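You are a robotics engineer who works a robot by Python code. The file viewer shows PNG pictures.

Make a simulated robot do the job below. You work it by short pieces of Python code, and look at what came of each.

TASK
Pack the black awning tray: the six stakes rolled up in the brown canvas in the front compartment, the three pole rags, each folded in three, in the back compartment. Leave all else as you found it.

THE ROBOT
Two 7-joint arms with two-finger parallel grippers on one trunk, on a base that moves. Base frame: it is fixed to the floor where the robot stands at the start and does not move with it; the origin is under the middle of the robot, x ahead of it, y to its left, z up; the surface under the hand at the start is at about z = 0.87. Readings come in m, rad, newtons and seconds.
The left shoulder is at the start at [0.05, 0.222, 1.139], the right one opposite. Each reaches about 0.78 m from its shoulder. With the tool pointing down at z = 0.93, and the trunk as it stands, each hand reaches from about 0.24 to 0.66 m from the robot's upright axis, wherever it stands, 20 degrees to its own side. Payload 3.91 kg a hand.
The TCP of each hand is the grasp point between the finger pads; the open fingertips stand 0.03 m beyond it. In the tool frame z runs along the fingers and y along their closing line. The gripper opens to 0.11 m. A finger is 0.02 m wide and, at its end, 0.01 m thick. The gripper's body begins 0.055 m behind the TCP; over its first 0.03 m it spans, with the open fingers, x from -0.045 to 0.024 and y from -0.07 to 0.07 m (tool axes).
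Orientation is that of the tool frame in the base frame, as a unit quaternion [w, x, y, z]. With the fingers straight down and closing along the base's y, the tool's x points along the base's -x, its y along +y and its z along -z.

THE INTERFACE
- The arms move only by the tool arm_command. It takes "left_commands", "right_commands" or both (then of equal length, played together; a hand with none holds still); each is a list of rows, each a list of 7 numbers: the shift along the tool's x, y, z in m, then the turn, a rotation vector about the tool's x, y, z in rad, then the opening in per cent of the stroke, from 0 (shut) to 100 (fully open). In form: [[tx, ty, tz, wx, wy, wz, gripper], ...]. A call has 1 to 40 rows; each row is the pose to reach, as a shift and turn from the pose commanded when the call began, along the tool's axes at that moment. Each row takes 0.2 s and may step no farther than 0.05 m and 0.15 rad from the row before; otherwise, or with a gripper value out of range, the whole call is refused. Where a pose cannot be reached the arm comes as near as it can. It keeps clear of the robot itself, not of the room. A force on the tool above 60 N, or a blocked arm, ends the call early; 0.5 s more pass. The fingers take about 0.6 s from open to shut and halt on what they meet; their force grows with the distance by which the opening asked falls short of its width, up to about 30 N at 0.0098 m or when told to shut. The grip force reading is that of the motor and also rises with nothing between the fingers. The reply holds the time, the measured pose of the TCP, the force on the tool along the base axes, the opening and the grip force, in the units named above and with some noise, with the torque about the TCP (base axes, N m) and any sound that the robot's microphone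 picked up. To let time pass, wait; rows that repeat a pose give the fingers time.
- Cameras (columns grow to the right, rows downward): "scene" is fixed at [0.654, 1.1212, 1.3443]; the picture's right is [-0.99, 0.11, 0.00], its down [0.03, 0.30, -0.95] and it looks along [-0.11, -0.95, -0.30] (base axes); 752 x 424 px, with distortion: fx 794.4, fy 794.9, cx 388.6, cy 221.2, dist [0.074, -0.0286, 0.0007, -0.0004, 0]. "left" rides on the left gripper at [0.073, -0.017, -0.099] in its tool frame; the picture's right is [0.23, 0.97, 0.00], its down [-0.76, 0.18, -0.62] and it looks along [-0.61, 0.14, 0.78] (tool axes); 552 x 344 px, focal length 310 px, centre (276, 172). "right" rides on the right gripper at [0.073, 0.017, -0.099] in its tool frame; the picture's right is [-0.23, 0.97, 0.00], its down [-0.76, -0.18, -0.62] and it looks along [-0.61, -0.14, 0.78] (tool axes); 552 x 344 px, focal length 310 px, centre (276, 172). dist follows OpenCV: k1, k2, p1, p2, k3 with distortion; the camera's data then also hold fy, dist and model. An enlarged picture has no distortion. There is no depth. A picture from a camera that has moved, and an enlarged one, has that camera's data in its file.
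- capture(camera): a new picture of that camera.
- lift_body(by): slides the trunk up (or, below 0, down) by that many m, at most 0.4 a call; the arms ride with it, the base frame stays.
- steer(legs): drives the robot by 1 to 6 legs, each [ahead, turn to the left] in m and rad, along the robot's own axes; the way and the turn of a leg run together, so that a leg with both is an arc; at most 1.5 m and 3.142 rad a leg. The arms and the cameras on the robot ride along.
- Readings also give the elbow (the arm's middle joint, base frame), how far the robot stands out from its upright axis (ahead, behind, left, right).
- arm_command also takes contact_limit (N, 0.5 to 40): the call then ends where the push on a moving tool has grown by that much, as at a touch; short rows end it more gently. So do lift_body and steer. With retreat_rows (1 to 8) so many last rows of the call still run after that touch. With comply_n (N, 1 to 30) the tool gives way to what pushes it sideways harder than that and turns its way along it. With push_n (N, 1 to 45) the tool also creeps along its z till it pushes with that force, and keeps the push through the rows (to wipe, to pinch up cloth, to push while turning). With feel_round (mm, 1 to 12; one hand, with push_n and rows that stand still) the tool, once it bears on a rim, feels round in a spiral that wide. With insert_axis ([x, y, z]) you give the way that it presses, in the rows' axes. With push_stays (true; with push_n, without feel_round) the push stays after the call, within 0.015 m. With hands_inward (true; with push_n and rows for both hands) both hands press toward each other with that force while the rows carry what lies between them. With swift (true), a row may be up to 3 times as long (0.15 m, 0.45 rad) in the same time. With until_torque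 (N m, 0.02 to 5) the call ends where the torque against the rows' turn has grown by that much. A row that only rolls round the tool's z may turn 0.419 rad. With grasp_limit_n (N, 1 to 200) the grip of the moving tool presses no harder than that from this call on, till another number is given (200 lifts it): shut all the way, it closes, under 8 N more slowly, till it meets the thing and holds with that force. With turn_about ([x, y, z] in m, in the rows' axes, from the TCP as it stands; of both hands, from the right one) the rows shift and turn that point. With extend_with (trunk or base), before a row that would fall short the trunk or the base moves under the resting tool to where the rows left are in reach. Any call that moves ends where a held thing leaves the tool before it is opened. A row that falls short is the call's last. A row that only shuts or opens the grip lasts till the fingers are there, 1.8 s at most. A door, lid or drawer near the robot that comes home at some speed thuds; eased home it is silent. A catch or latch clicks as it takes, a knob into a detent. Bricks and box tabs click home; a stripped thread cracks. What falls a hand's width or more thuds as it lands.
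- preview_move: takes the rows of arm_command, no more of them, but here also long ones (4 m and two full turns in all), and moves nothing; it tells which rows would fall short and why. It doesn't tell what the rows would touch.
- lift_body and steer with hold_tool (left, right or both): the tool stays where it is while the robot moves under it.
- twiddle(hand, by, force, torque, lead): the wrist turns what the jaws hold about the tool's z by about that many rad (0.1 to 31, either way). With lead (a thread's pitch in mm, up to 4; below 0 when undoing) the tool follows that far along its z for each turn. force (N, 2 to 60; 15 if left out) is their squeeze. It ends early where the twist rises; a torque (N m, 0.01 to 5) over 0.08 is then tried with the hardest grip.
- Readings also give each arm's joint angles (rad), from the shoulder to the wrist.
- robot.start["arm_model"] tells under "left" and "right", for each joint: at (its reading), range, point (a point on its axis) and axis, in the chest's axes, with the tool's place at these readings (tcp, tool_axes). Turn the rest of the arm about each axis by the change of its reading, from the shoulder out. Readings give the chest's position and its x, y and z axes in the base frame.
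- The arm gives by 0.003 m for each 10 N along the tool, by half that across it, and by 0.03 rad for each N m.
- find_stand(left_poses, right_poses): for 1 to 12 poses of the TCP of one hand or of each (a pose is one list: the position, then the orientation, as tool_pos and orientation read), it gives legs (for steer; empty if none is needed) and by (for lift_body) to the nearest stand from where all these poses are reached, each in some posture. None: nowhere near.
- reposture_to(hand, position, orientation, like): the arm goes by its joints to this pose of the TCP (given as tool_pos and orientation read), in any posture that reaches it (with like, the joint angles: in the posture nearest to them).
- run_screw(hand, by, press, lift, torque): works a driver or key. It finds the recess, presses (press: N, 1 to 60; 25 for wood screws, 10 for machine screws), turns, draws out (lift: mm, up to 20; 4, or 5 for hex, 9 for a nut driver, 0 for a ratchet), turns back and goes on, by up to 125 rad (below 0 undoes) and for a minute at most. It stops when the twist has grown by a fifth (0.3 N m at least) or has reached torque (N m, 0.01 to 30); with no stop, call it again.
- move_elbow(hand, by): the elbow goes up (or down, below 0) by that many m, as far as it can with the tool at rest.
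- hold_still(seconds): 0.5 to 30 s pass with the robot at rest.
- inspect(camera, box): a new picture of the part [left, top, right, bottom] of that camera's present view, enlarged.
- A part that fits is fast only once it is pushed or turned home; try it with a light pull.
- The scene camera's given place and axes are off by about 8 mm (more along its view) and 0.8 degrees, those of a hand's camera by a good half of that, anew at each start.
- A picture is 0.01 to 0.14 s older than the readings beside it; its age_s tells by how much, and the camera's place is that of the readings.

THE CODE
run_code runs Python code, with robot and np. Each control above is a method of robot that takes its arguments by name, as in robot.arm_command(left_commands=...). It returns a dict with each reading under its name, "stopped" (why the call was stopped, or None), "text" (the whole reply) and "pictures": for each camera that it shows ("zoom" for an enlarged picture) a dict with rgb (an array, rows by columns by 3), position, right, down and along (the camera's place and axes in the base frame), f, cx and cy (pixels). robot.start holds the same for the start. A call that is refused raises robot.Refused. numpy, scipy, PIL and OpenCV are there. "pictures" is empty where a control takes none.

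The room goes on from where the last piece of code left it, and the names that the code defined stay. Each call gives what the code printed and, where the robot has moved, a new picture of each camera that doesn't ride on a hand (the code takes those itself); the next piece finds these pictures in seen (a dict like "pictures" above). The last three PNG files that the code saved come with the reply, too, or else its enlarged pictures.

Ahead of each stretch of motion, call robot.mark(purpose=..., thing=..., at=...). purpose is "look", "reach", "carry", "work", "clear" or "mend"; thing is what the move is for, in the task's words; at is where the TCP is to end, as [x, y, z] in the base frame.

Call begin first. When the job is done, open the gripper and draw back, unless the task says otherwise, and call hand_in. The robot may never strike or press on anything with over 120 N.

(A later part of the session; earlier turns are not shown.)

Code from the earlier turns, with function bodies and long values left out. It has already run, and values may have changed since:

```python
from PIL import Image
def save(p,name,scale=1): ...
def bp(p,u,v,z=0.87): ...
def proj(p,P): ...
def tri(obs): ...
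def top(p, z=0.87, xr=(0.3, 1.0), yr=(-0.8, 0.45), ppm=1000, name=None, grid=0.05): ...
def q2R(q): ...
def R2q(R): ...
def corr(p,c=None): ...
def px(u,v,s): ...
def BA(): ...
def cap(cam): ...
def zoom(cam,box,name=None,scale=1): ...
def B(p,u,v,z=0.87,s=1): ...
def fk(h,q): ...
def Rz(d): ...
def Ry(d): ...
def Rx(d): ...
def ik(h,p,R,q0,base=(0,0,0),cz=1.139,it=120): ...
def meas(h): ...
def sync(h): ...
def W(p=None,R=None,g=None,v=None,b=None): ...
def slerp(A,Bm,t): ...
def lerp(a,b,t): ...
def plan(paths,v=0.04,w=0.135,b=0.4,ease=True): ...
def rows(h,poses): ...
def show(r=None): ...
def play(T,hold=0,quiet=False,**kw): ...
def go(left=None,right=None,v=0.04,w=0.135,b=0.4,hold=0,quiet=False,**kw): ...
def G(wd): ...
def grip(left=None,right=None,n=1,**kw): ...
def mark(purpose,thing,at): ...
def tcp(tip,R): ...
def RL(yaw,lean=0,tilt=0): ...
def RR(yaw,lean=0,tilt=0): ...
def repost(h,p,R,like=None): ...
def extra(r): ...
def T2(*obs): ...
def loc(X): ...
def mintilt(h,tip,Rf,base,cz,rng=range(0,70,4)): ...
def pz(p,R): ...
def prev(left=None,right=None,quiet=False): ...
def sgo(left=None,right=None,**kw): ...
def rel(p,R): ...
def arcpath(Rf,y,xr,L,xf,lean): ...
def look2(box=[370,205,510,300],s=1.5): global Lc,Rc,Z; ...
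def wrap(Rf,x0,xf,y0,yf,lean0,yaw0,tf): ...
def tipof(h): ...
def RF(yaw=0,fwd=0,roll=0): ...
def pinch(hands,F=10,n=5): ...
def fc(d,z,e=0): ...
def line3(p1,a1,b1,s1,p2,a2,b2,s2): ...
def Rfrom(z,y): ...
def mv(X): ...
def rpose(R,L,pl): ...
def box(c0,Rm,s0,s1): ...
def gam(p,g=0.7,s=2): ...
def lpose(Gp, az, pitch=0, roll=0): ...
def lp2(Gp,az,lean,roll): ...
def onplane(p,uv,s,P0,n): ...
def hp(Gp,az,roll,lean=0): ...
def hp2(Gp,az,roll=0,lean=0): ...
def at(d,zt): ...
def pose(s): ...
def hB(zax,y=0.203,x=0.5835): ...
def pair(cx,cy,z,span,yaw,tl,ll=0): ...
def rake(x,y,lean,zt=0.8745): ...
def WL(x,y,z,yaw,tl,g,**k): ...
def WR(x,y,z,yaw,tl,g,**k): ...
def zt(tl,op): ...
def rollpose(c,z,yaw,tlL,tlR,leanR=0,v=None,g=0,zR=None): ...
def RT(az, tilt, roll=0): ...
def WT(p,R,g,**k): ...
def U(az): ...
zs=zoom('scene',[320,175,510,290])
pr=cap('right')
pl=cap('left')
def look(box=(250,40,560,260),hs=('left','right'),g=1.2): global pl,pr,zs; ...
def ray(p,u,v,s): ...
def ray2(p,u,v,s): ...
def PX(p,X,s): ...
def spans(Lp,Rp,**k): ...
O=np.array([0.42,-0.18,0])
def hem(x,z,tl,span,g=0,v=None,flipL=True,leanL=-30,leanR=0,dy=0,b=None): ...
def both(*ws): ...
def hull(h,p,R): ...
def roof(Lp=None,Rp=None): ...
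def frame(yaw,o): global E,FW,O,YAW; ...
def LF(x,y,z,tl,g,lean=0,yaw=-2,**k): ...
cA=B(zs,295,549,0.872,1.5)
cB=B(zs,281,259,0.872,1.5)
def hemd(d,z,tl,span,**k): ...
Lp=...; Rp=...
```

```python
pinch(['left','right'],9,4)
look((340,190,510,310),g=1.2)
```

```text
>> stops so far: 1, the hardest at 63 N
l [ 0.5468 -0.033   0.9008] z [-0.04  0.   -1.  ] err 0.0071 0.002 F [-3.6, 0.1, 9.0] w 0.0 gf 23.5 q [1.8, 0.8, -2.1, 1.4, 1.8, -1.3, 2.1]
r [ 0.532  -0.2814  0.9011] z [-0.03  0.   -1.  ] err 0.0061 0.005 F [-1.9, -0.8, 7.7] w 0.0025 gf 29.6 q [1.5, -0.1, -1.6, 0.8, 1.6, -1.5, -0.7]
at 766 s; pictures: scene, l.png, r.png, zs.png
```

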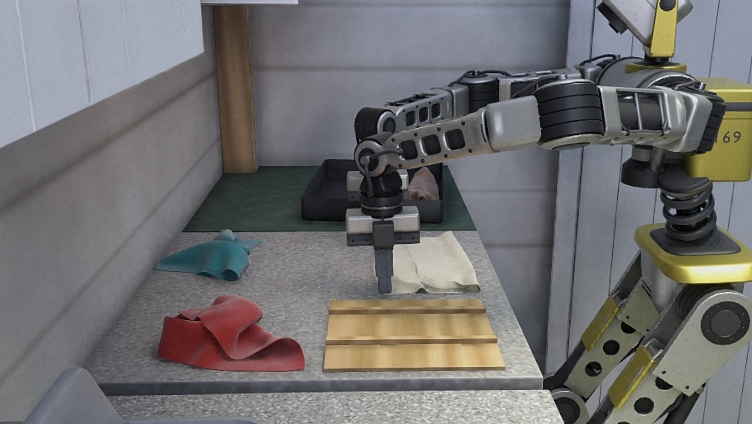

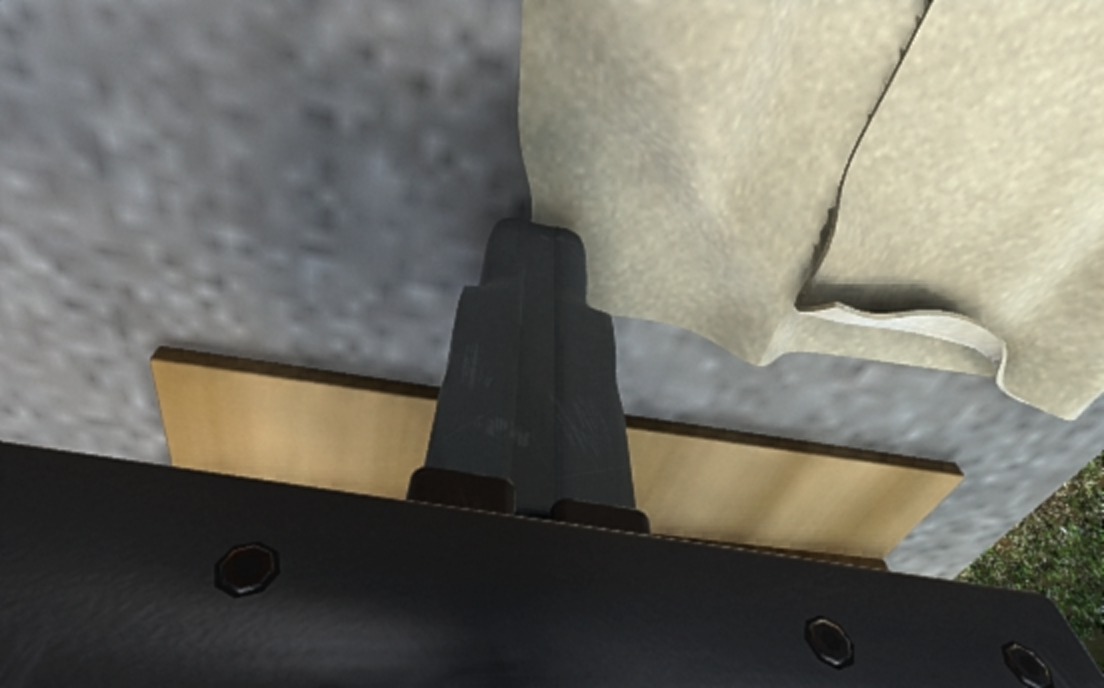

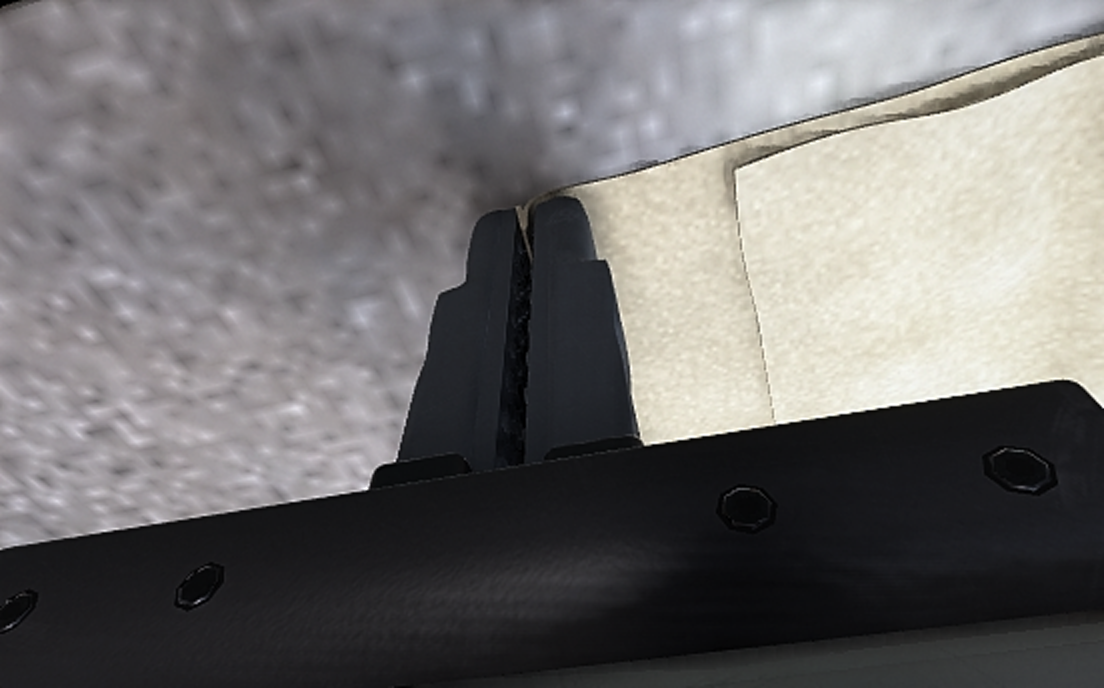

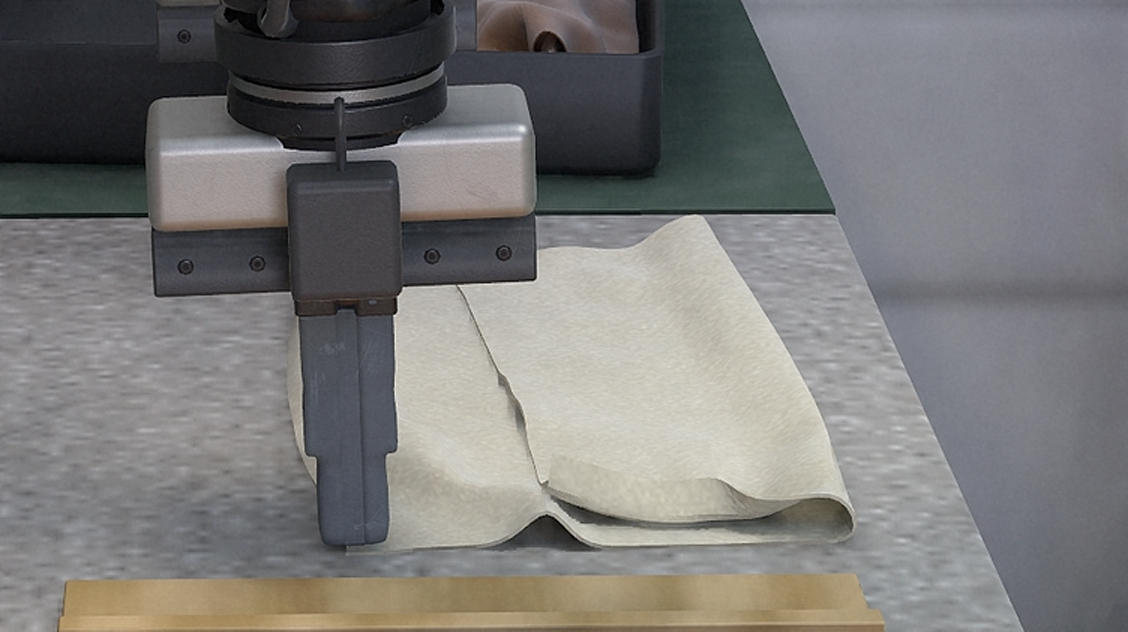

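```python
mark('mend','white pole rag, far hem',[0.534,-0.035,0.90])
sgo([LF(0.547,-0.034,0.882,1.2,0,yaw=0,v=0.02,b=0.2),LF(0.535,-0.036,0.884,1.0,G(0.035),yaw=1)],quiet=True)
sync('left')
look((340,190,510,310),('left',),g=1.2)
print(tipof('left'))
```

```text
>> stops so far: 1, the hardest at 63 N
[ 0.53456288 -0.03497632  0.88720702]
at 767 s; pictures: scene, l.png, zs.png
```

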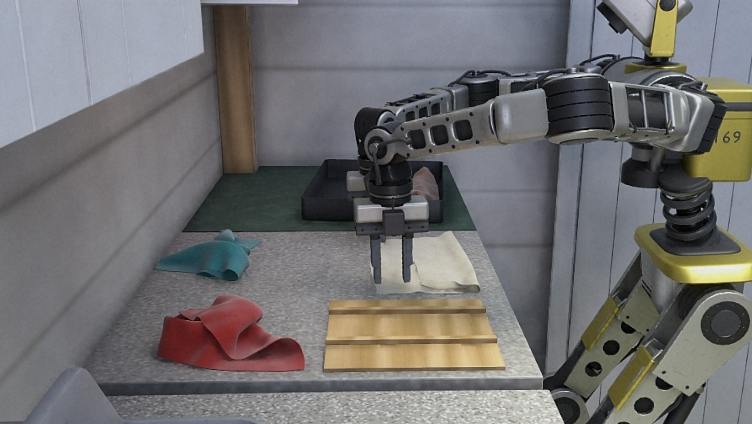

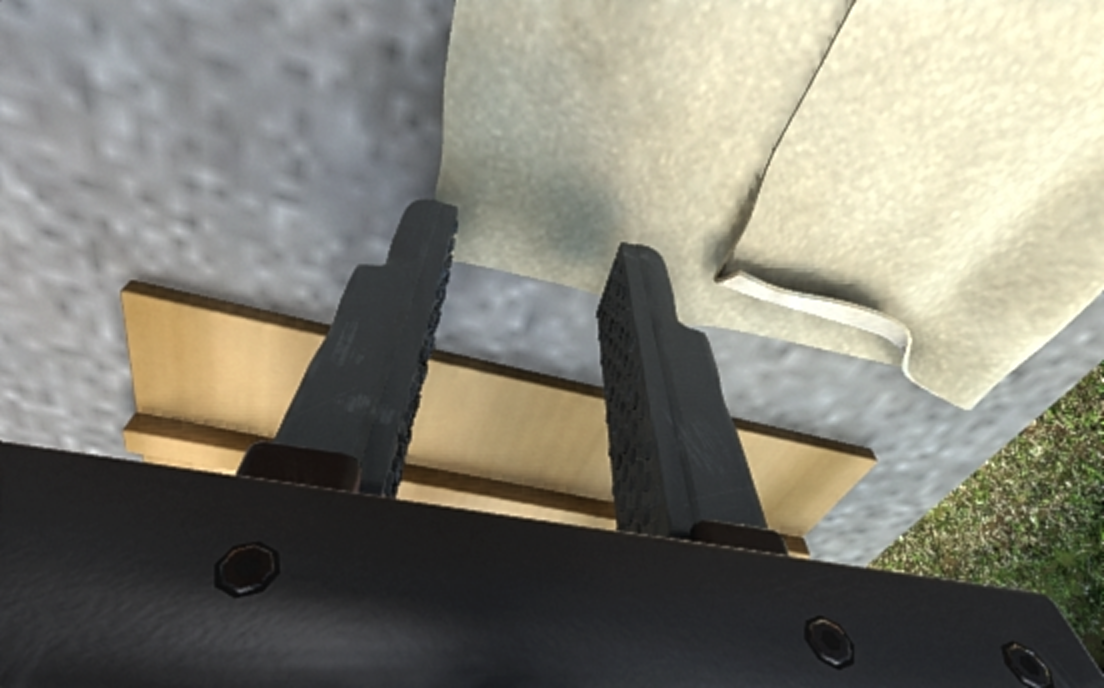

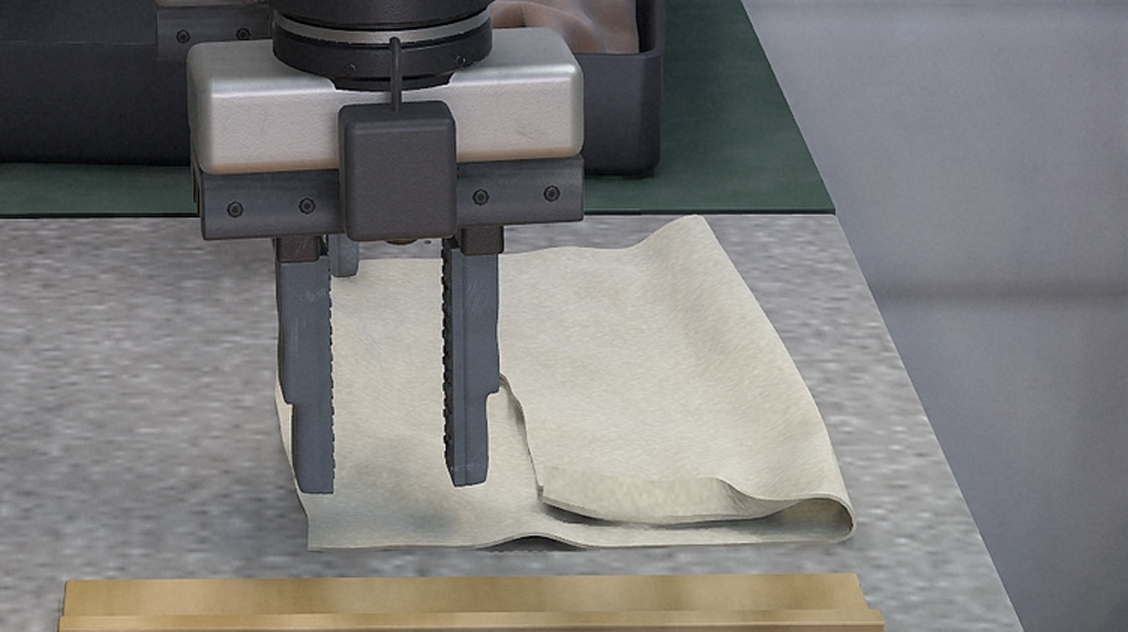

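```python
cA=B(zs,308,549,0.872,1.5); h1=B(pl,437,198,0.872,2); h2=B(pl,446,60,0.872,2); s1=B(pl,456,261,0.872,2); print(cA,h1,h2,s1)
x=h1[0]+0.003-0.0175; y=s1[1]-0.013
sgo([LF(x,y,0.880,1.0,G(0.035),yaw=1,v=0.02),LF(x,y,0.8725,1.0,G(0.035),yaw=1,v=0.02)],quiet=True)
pinch(['left'],9,4)
look((340,190,510,310),g=1.2)
```

```text
[ 0.5587 -0.0188  0.872 ] [ 0.5575 -0.0362  0.872 ] [ 0.5597 -0.0668  0.872 ] [ 0.5507 -0.0203  0.872 ]
>> stops so far: 1, the hardest at 63 N
>> stops so far: 1, the hardest at 63 N
l [ 0.544  -0.0347  0.9008] z [-0.02  0.   -1.  ] err 0.0072 0.006 F [-0.4, -1.5, 9.0] w 0.0022 gf 30.2 q [1.8, 0.8, -2.1, 1.4, 1.8, -1.3, 2.3]
r [ 0.5323 -0.2814  0.9011] z [-0.03  0.   -1.  ] err 0.0061 0.006 F [-1.3, -0.4, 8.0] w 0.0025 gf 30.0 q [1.5, -0.1, -1.6, 0.8, 1.6, -1.5, -0.7]
at 770 s; pictures: scene, l.png, r.png, zs.png
```

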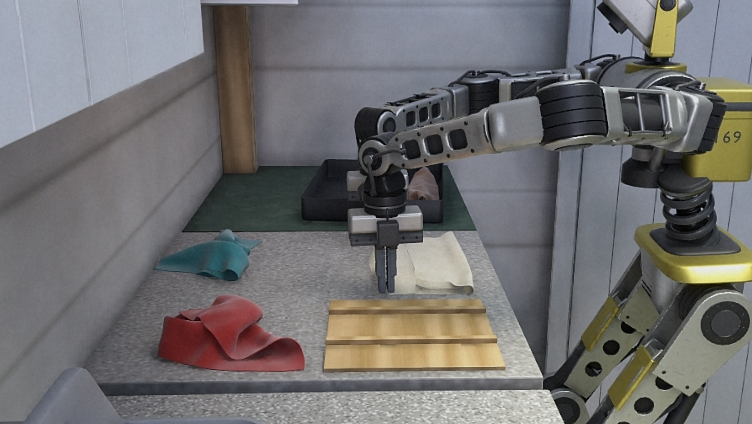

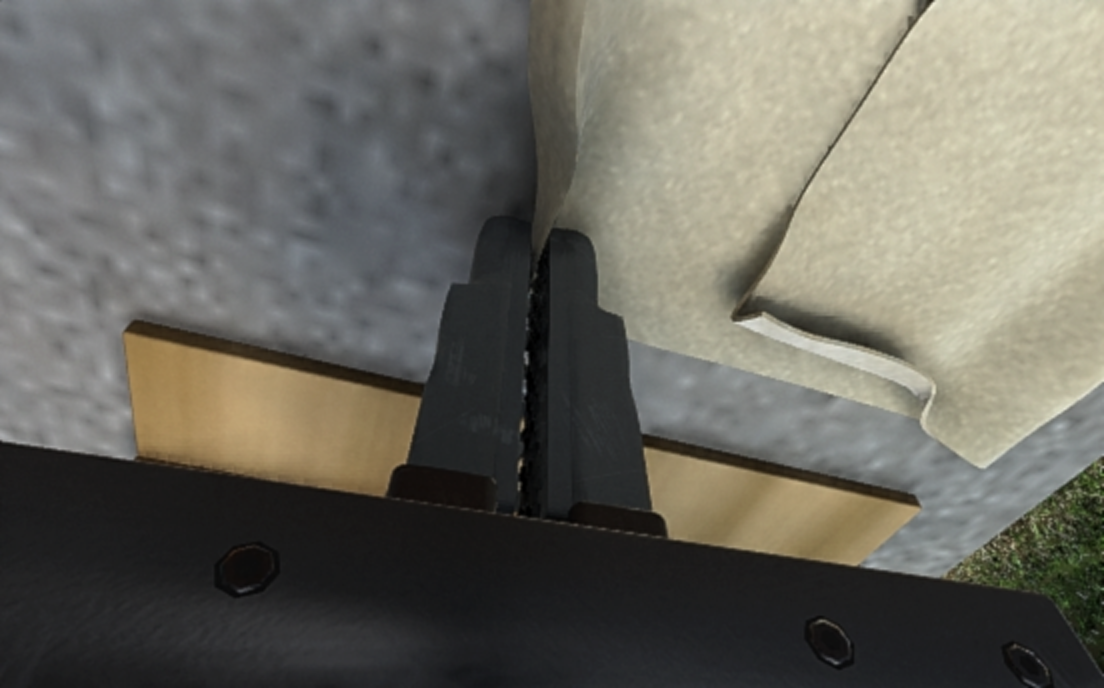

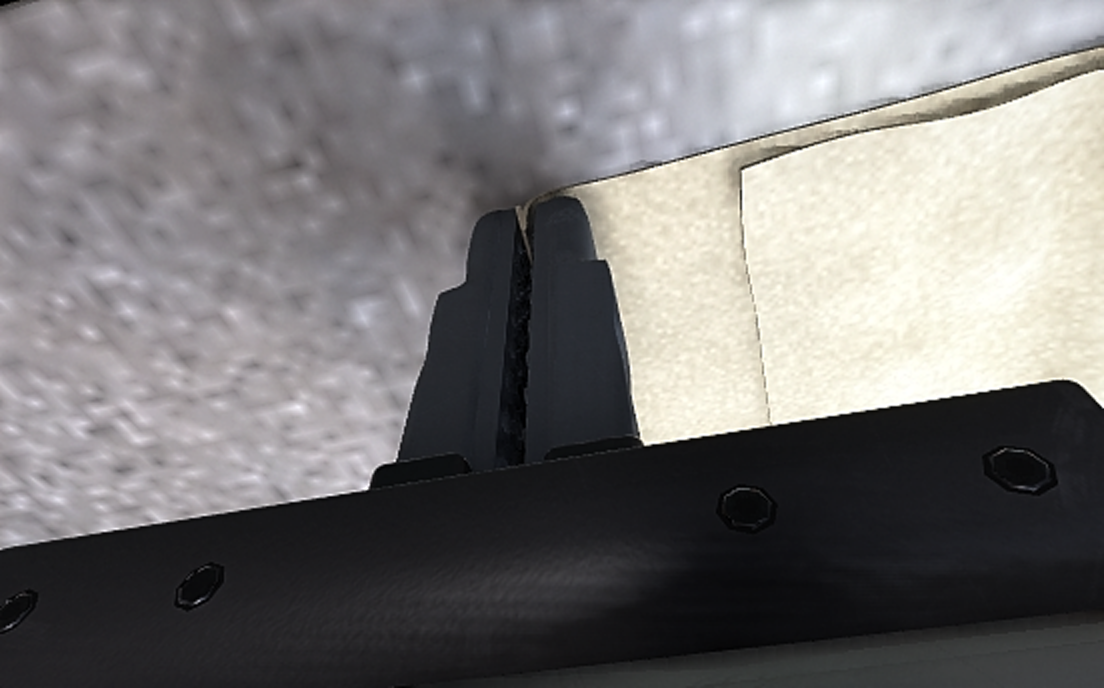

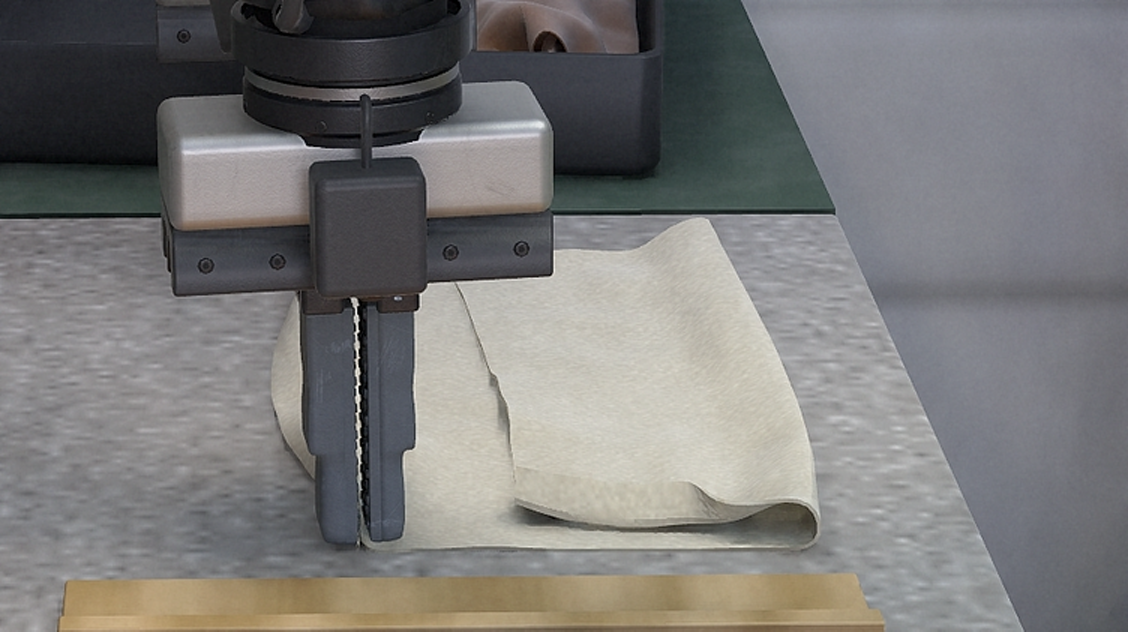

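```python
fR=B(pr,741,168,0.874,2); fL=B(pl,750,298,0.875,2); print(fR,fL,B(pl,930,0,0.875,2))
tl_,tr_=tipof('left'),tipof('right'); print(tl_,tr_)
frame(-3,((tl_[0]+tr_[0])/2,(tl_[1]+tr_[1])/2)); sp=np.linalg.norm((tl_-tr_)[:2])+0.002
d0=((tr_[0]-fR[0])+(tl_[0]-fL[0]))/2; print(d0,sp)
e=-(2*d0-0.008)
Lp,Rp=both(hemd(-0.008,0.893,0,sp,v=0.025),hemd(e*0.55,0.912,-10,sp),hemd(e,0.881,-20,sp,v=0.02,b=0.15))
mark('work','white pole rag, second fold',Rp[-1]['p'])
sgo(Lp,Rp,v=0.03)
look((340,190,510,310),g=1.2)
```

```text
[ 0.4869 -0.2868  0.874 ] [ 0.493  -0.0386  0.875 ] [ 0.4907 -0.1012  0.875 ]
[ 0.54333383 -0.0346904   0.86361067] [ 0.53076585 -0.28130872  0.86500886]
0.047099837408110745 0.2489383539384244
>> stops so far: 1, the hardest at 63 N
l [ 0.4465 -0.0281  0.9125] z [ 0.34 -0.01 -0.94] err 0.0034 0.006 F [-1.5, 1.6, 2.3] w 0.0022 gf 30.2 q [1.9, 1.2, -2.1, 2.2, 1.2, -1.1, 2.7]
r [ 0.435  -0.2771  0.9118] z [ 0.34 -0.02 -0.94] err 0.0027 0.005 F [-0.3, -0.1, 2.2] w 0.0022 gf 29.8 q [1.6, 0.2, -1.8, 1.7, 1.2, -1.4, -0.0]
at 772 s; pictures: scene, l.png, r.png, zs.png
```

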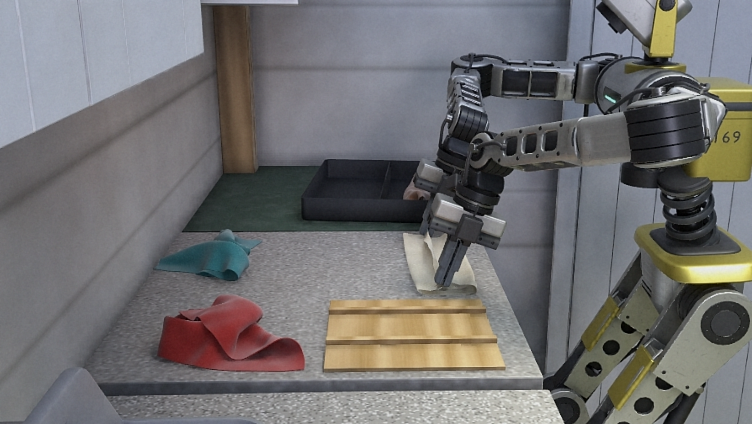

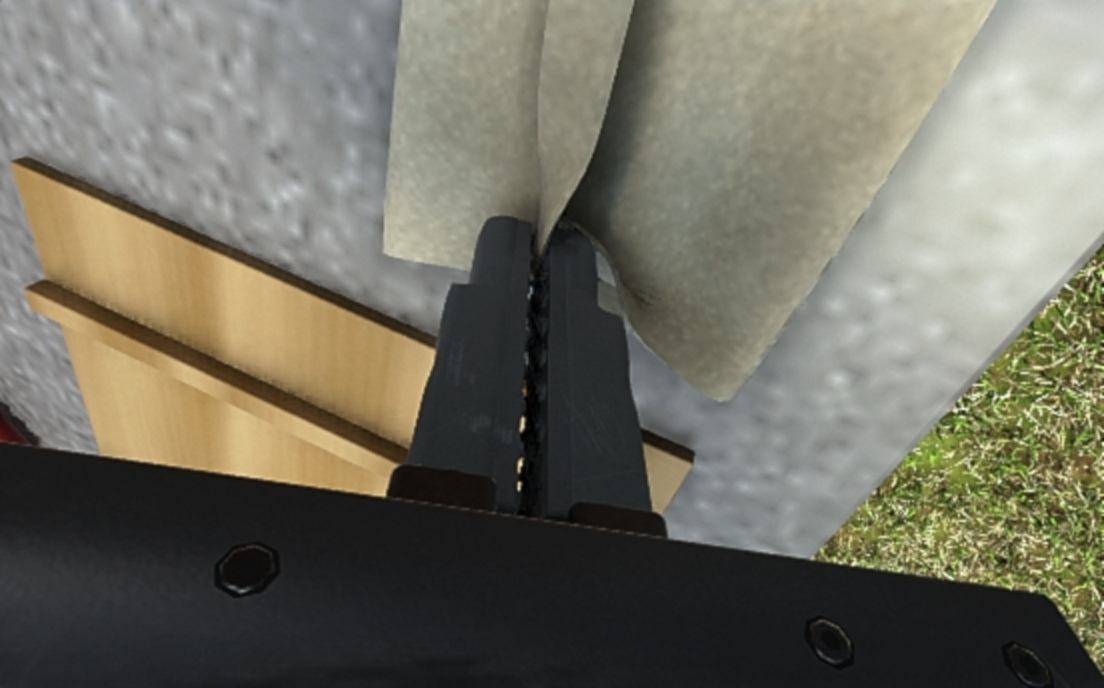

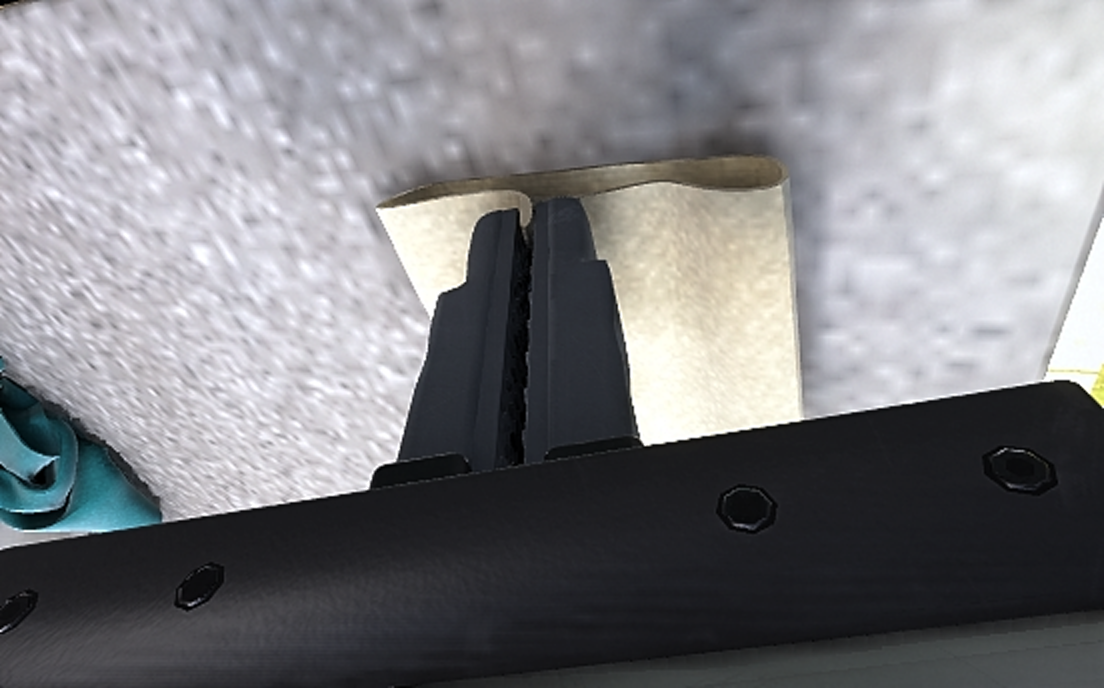

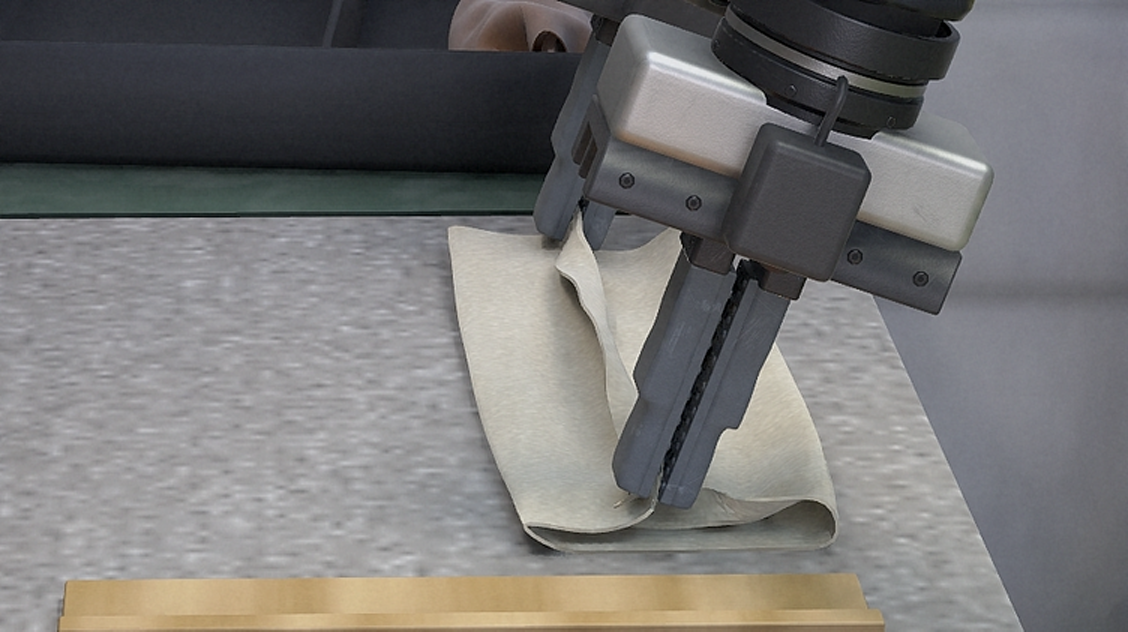

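```python
sync('left'); sync('right')
Lp,Rp=both(hemd(e-0.014,0.883,-6,sp,g=G(0.028),v=0.015,b=0.2),hemd(e-0.040,0.8825,6,sp,g=G(0.03),v=0.02,b=0.2),hemd(e-0.044,0.91,3,sp,g=G(0.035)))
Lp+=[WL(0.452,-0.032,0.925,87,0,G(0.05))]; Rp+=[WR(0.44,-0.278,0.925,-93,0,G(0.05))]
sgo(Lp,Rp)
look((370,200,510,310),g=1.2)
```

```text
>> stops so far: 1, the hardest at 63 N
l [ 0.4523 -0.0317  0.9548] z [ 0. -0. -1.] err 0.0005 0.002 F [-2.8, -0.8, -2.5] w 0.0483 gf 0.1 q [1.9, 1.0, -2.0, 1.9, 1.7, -1.4, 0.9]
r [ 0.4398 -0.278   0.9543] z [-0.  0. -1.] err 0.0007 0.006 F [-3.5, -0.5, 1.0] w 0.0483 gf 0.0 q [1.6, 0.1, -1.6, 1.4, 1.6, -1.5, 1.2]
at 776 s; pictures: scene, l.png, r.png, zs.png
```

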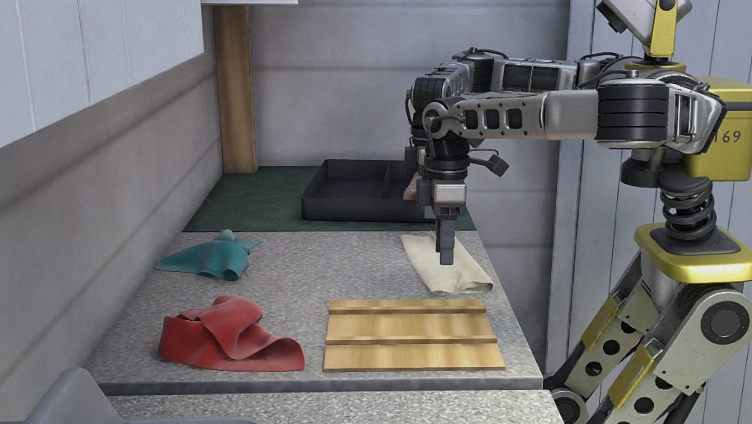

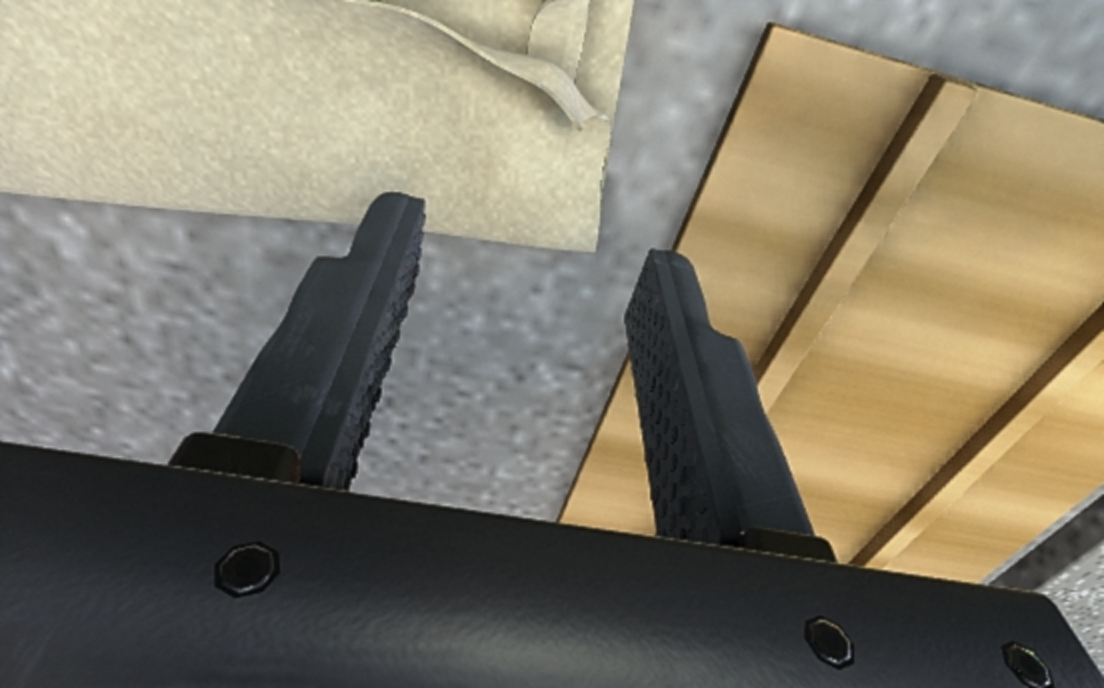

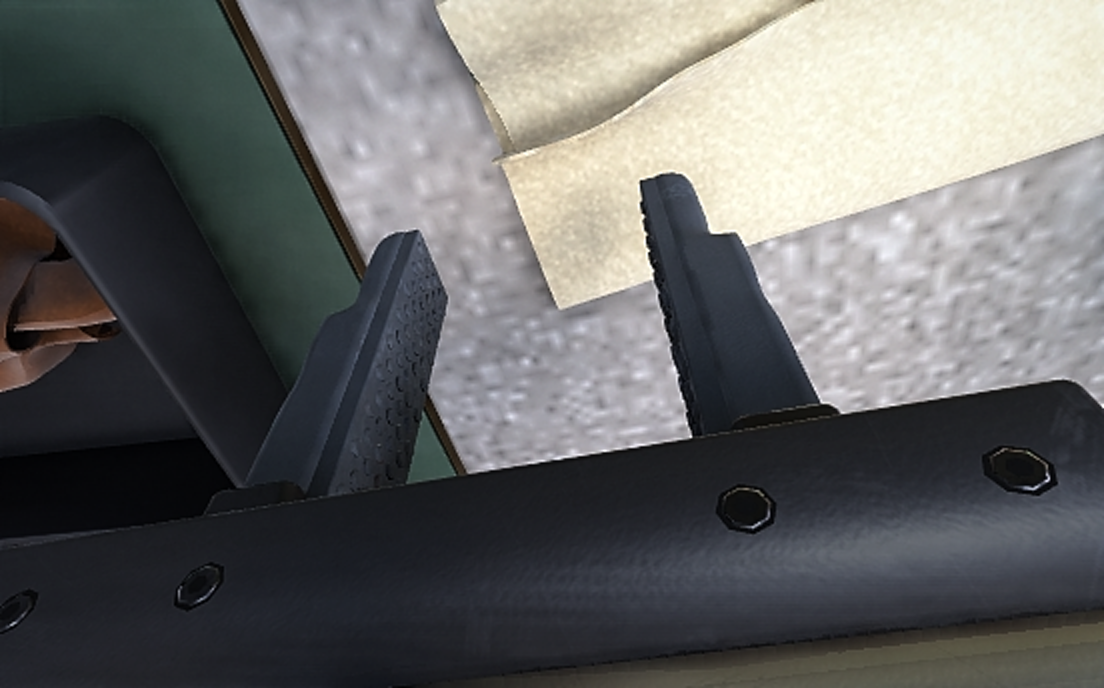

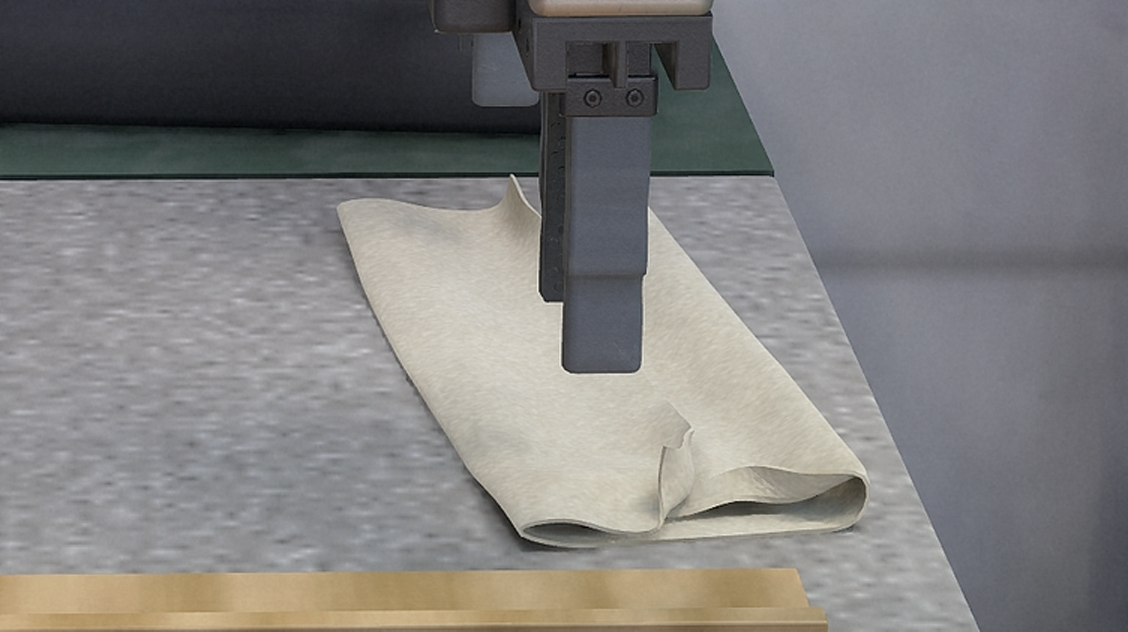

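```python
print('tipL',T2((pl,580,127,2),(zs,665,447,1.5)),T2((pl,607,118,2),(zs,692,430,1.5)),'baseL',B(zs,660,528,0.877,1.5))
print('tipR',T2((pr,494,160,2),(zs,512,174,1.5)),'baseR',B(pr,505,172,0.877,2))
print('far L',T2((pl,596,251,2),(zs,520,535,1.5)),'far R',T2((pr,560,309,2),(zs,337,207,1.5)))
print('near L',B(zs,868,497,0.878,1.5),'end L',B(zs,600,546,0.872,1.5),B(zs,820,531,0.872,1.5),B(pl,634,0,0.872,2),B(pl,606,150,0.872,2),'end R',B(pr,436,5,0.876,2),B(pr,478,90,0.873,2))
im1=top(corr(pl),0.875,(0.36,0.54),(-0.15,0.04),3000,None,0.02); im2=top(corr(pr),0.875,(0.36,0.54),(-0.33,-0.15),3000,None,0.02)
Image.fromarray(((np.hstack([im1,im2])/255.)**1.3*255).astype(np.uint8)).save('t.png')
z2=zoom('scene',[420,255,500,300]); Image.fromarray(gam(z2,0.9,1.5)).save('z2.png')
```

```text
tipL (array([ 0.4313, -0.024 ,  0.8928]), array([0., 0.])) (array([ 0.4254, -0.0189,  0.8996]), array([0.0004, 0.0004])) baseL [ 0.4356 -0.0052  0.877 ]
tipR (array([ 0.4329, -0.2889,  0.8853]), array([0.0005, 0.0005])) baseR [ 0.4396 -0.2886  0.877 ]
far L (array([ 0.4735, -0.009 ,  0.8751]), array([0.0006, 0.0006])) far R (array([ 0.491 , -0.2868,  0.8765]), array([0., 0.]))
near L [ 0.3756 -0.0195  0.878 ] end L [ 0.4517 -0.0061  0.872 ] [ 0.3905 -0.0112  0.872 ] [ 0.4052 -0.0151  0.872 ] [ 0.4433 -0.0131  0.872 ] end R [ 0.3943 -0.291   0.876 ] [ 0.417  -0.2888  0.873 ]
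at 776 s; pictures: t.png, z2.png
```

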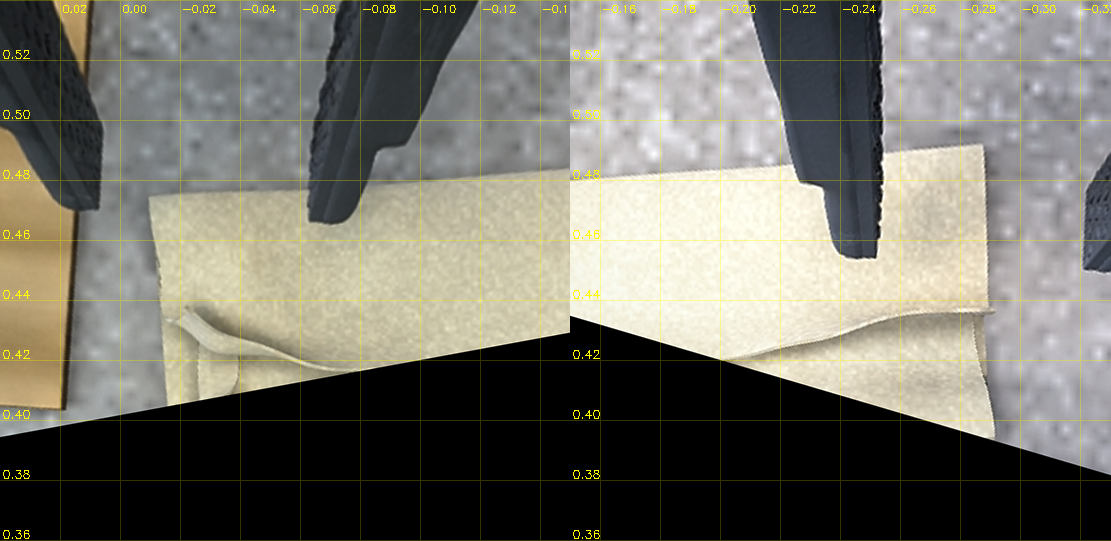

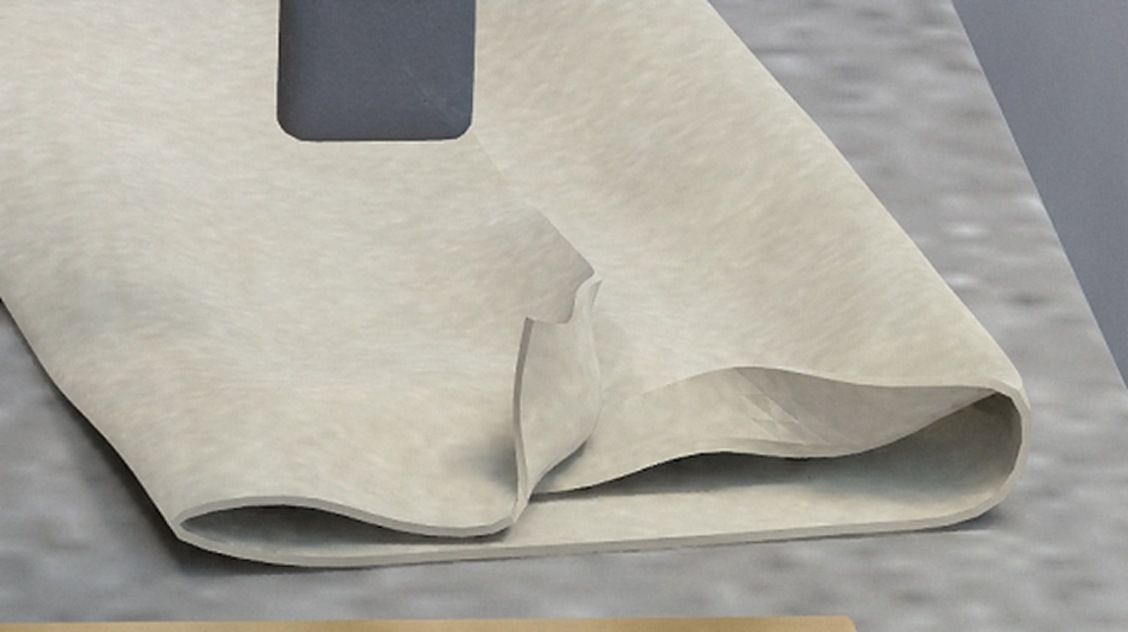

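```python
yl,yr=93,-87
Lp=[WL(0.456,-0.031,0.899,yl,0,G(0.01),b=0.25),WL(0.429,-0.031,0.8745,yl,0,G(0.01),v=0.012,b=0.0)]
Rp=[WR(0.457,-0.273,0.89,yr,0,G(0.01),b=0.25),WR(0.433,-0.273,0.8745,yr,0,G(0.01),v=0.012,b=0.0)]
mark('work','white pole rag, pressing the corners flat',Rp[-1]['p'])
sgo(Lp,Rp,hold=1)
mark('reach','white pole rag, folded',tcp([0.445,-0.268,0.872],RR(yr)))
sgo([WL(0.429,-0.031,0.888,yl,0,G(0.01)),WL(0.431,-0.033,0.897,yl,0,G(0.05))],[WR(0.433,-0.273,0.888,yr,0,G(0.01)),WR(0.445,-0.268,0.897,yr,0,G(0.05))])
look((390,225,510,305),g=1.2)
```

```text
>> stops so far: 1, the hardest at 63 N
l [ 0.4299 -0.0307  0.9047] z [ 0.   -0.01 -1.  ] err 0.0010 0.007 F [0.2, 1.4, 2.5] w 0.0097 gf 0.0 q [1.9, 1.1, -2.1, 2.0, 1.6, -1.3, 1.0]
r [ 0.4334 -0.2728  0.9041] z [ 0.01  0.   -1.  ] err 0.0006 0.007 F [2.2, 0.5, 2.7] w 0.01 gf 0.0 q [1.6, 0.1, -1.7, 1.5, 1.6, -1.4, 1.2]
>> stops so far: 1, the hardest at 63 N
l [ 0.4313 -0.0326  0.9271] z [ 0. -0. -1.] err 0.0005 0.002 F [-0.9, 0.3, -0.8] w 0.0498 gf 0.1 q [1.9, 1.1, -2.0, 2.0, 1.6, -1.4, 1.0]
r [ 0.4444 -0.2677  0.927 ] z [ 0.01  0.   -1.  ] err 0.0007 0.006 F [-2.6, 0.0, -0.8] w 0.05 gf 0.0 q [1.6, 0.1, -1.7, 1.4, 1.6, -1.5, 1.1]
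at 778 s; pictures: scene, l.png, r.png, zs.png
```

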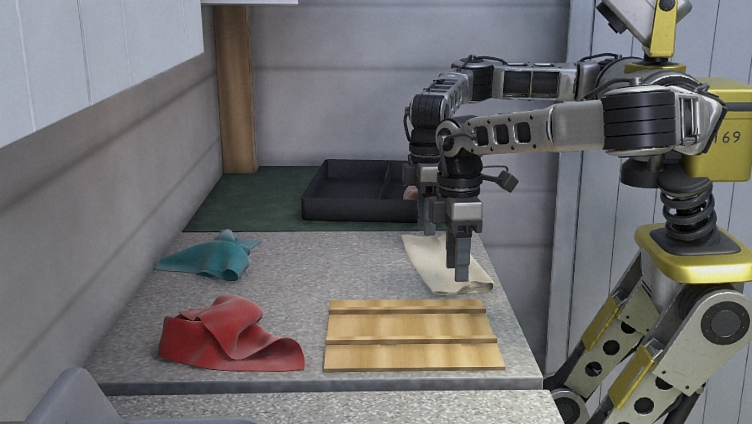

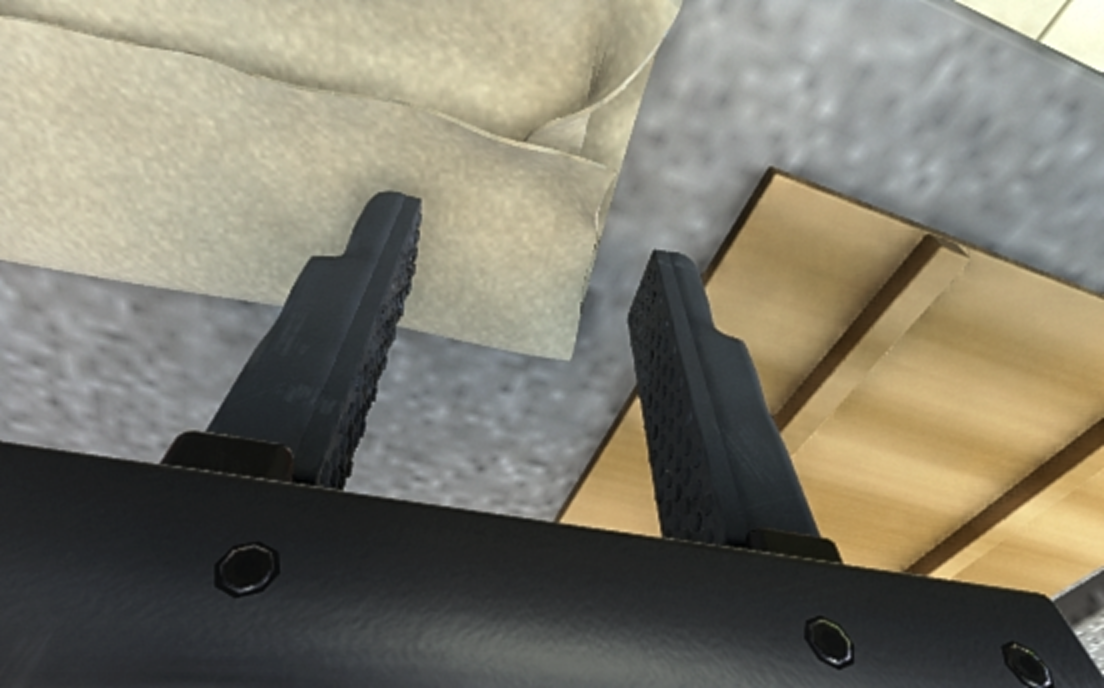

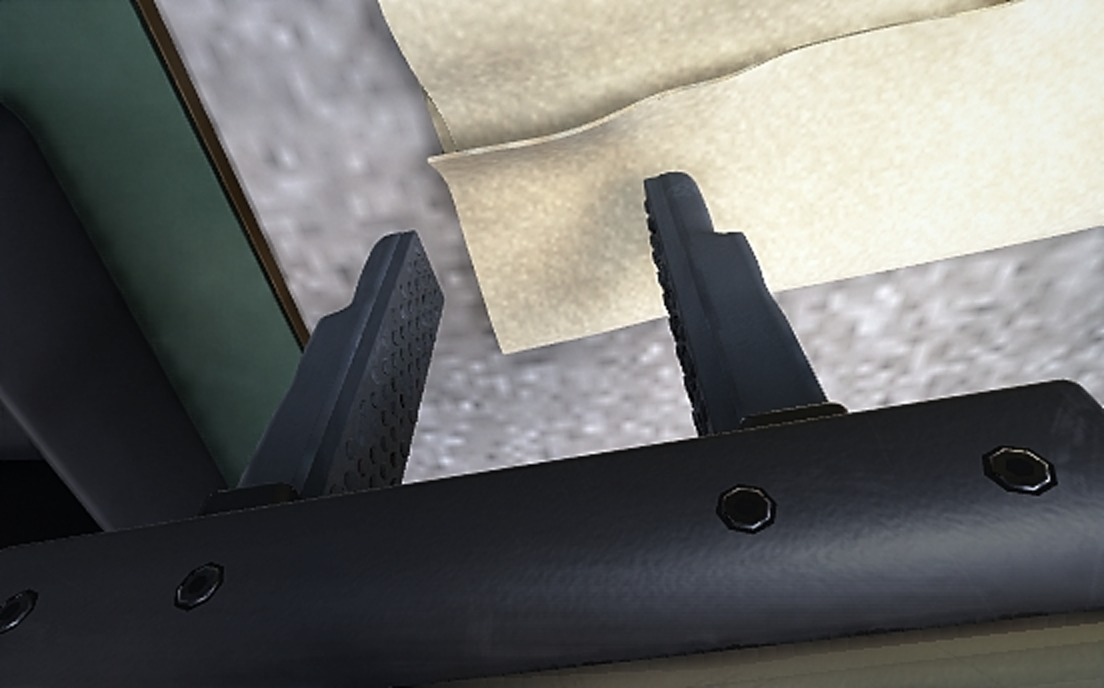

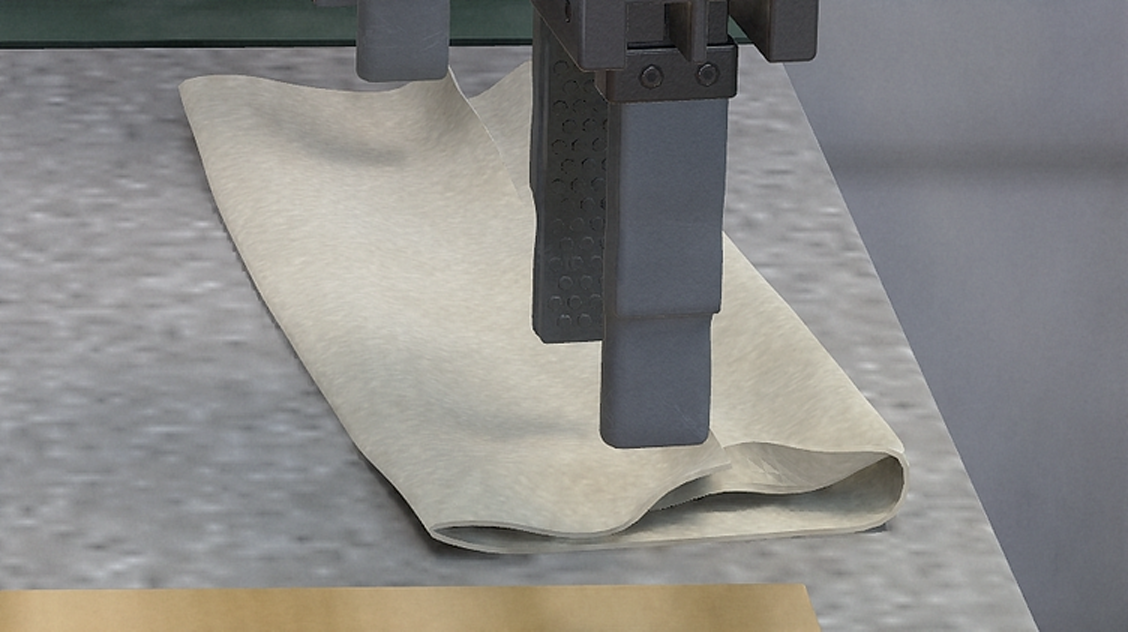

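```python
eL=[B(pl,*q,0.872,2) for q in ((622,160),(604,225),(587,290))]; eR=[B(pr,*q,0.874,2) for q in ((425,95),(455,200),(480,280))]
print(eL,eR); print('rack',B(pl,705,275,0.871,2))
gw=0.038
yL=eL[1][1]+0.003-gw/2; yR=eR[1][1]-0.003+gw/2
xL,xR=0.432,0.447
print(yL,yR)
yl,yr=93.5,-86.5
print(RL(yl,0,3.8)[:,2],RR(yr,0,3.8)[:,2])
Lp=[WL(xL,yL,0.885,yl,3.8,G(gw)),WL(xL,yL,0.874,yl,3.8,G(gw),v=0.02)]
Rp=[WR(xR,yR,0.885,yr,3.8,G(gw)),WR(xR,yR,0.874,yr,3.8,G(gw),v=0.02)]
sgo(Lp,Rp)
look((390,225,510,305),g=1.2)
```

```text
[array([ 0.412, -0.016,  0.872]), array([ 0.4297, -0.0144,  0.872 ]), array([ 0.4501, -0.0122,  0.872 ])] [array([ 0.4147, -0.2888,  0.874 ]), array([ 0.441 , -0.2892,  0.874 ]), array([ 0.4656, -0.2889,  0.874 ])]
rack [0.4368 0.0178 0.871 ]
-0.0304 -0.2732
[ 0.00404592 -0.06615029 -0.99780147] [-0.00404592  0.06615029 -0.99780147]
>> stops so far: 1, the hardest at 63 N
l [ 0.4328 -0.0281  0.9037] z [ 0.01 -0.07 -1.  ] err 0.0010 0.008 F [-0.4, 0.8, 1.5] w 0.0377 gf 0.1 q [1.8, 1.1, -2.0, 2.0, 1.6, -1.3, 1.0]
r [ 0.4471 -0.275   0.9033] z [-0.    0.07 -1.  ] err 0.0007 0.003 F [-1.6, 1.3, 2.7] w 0.039 gf 0.0 q [1.5, 0.1, -1.7, 1.4, 1.6, -1.4, 1.1]
at 779 s; pictures: scene, l.png, r.png, zs.png
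```

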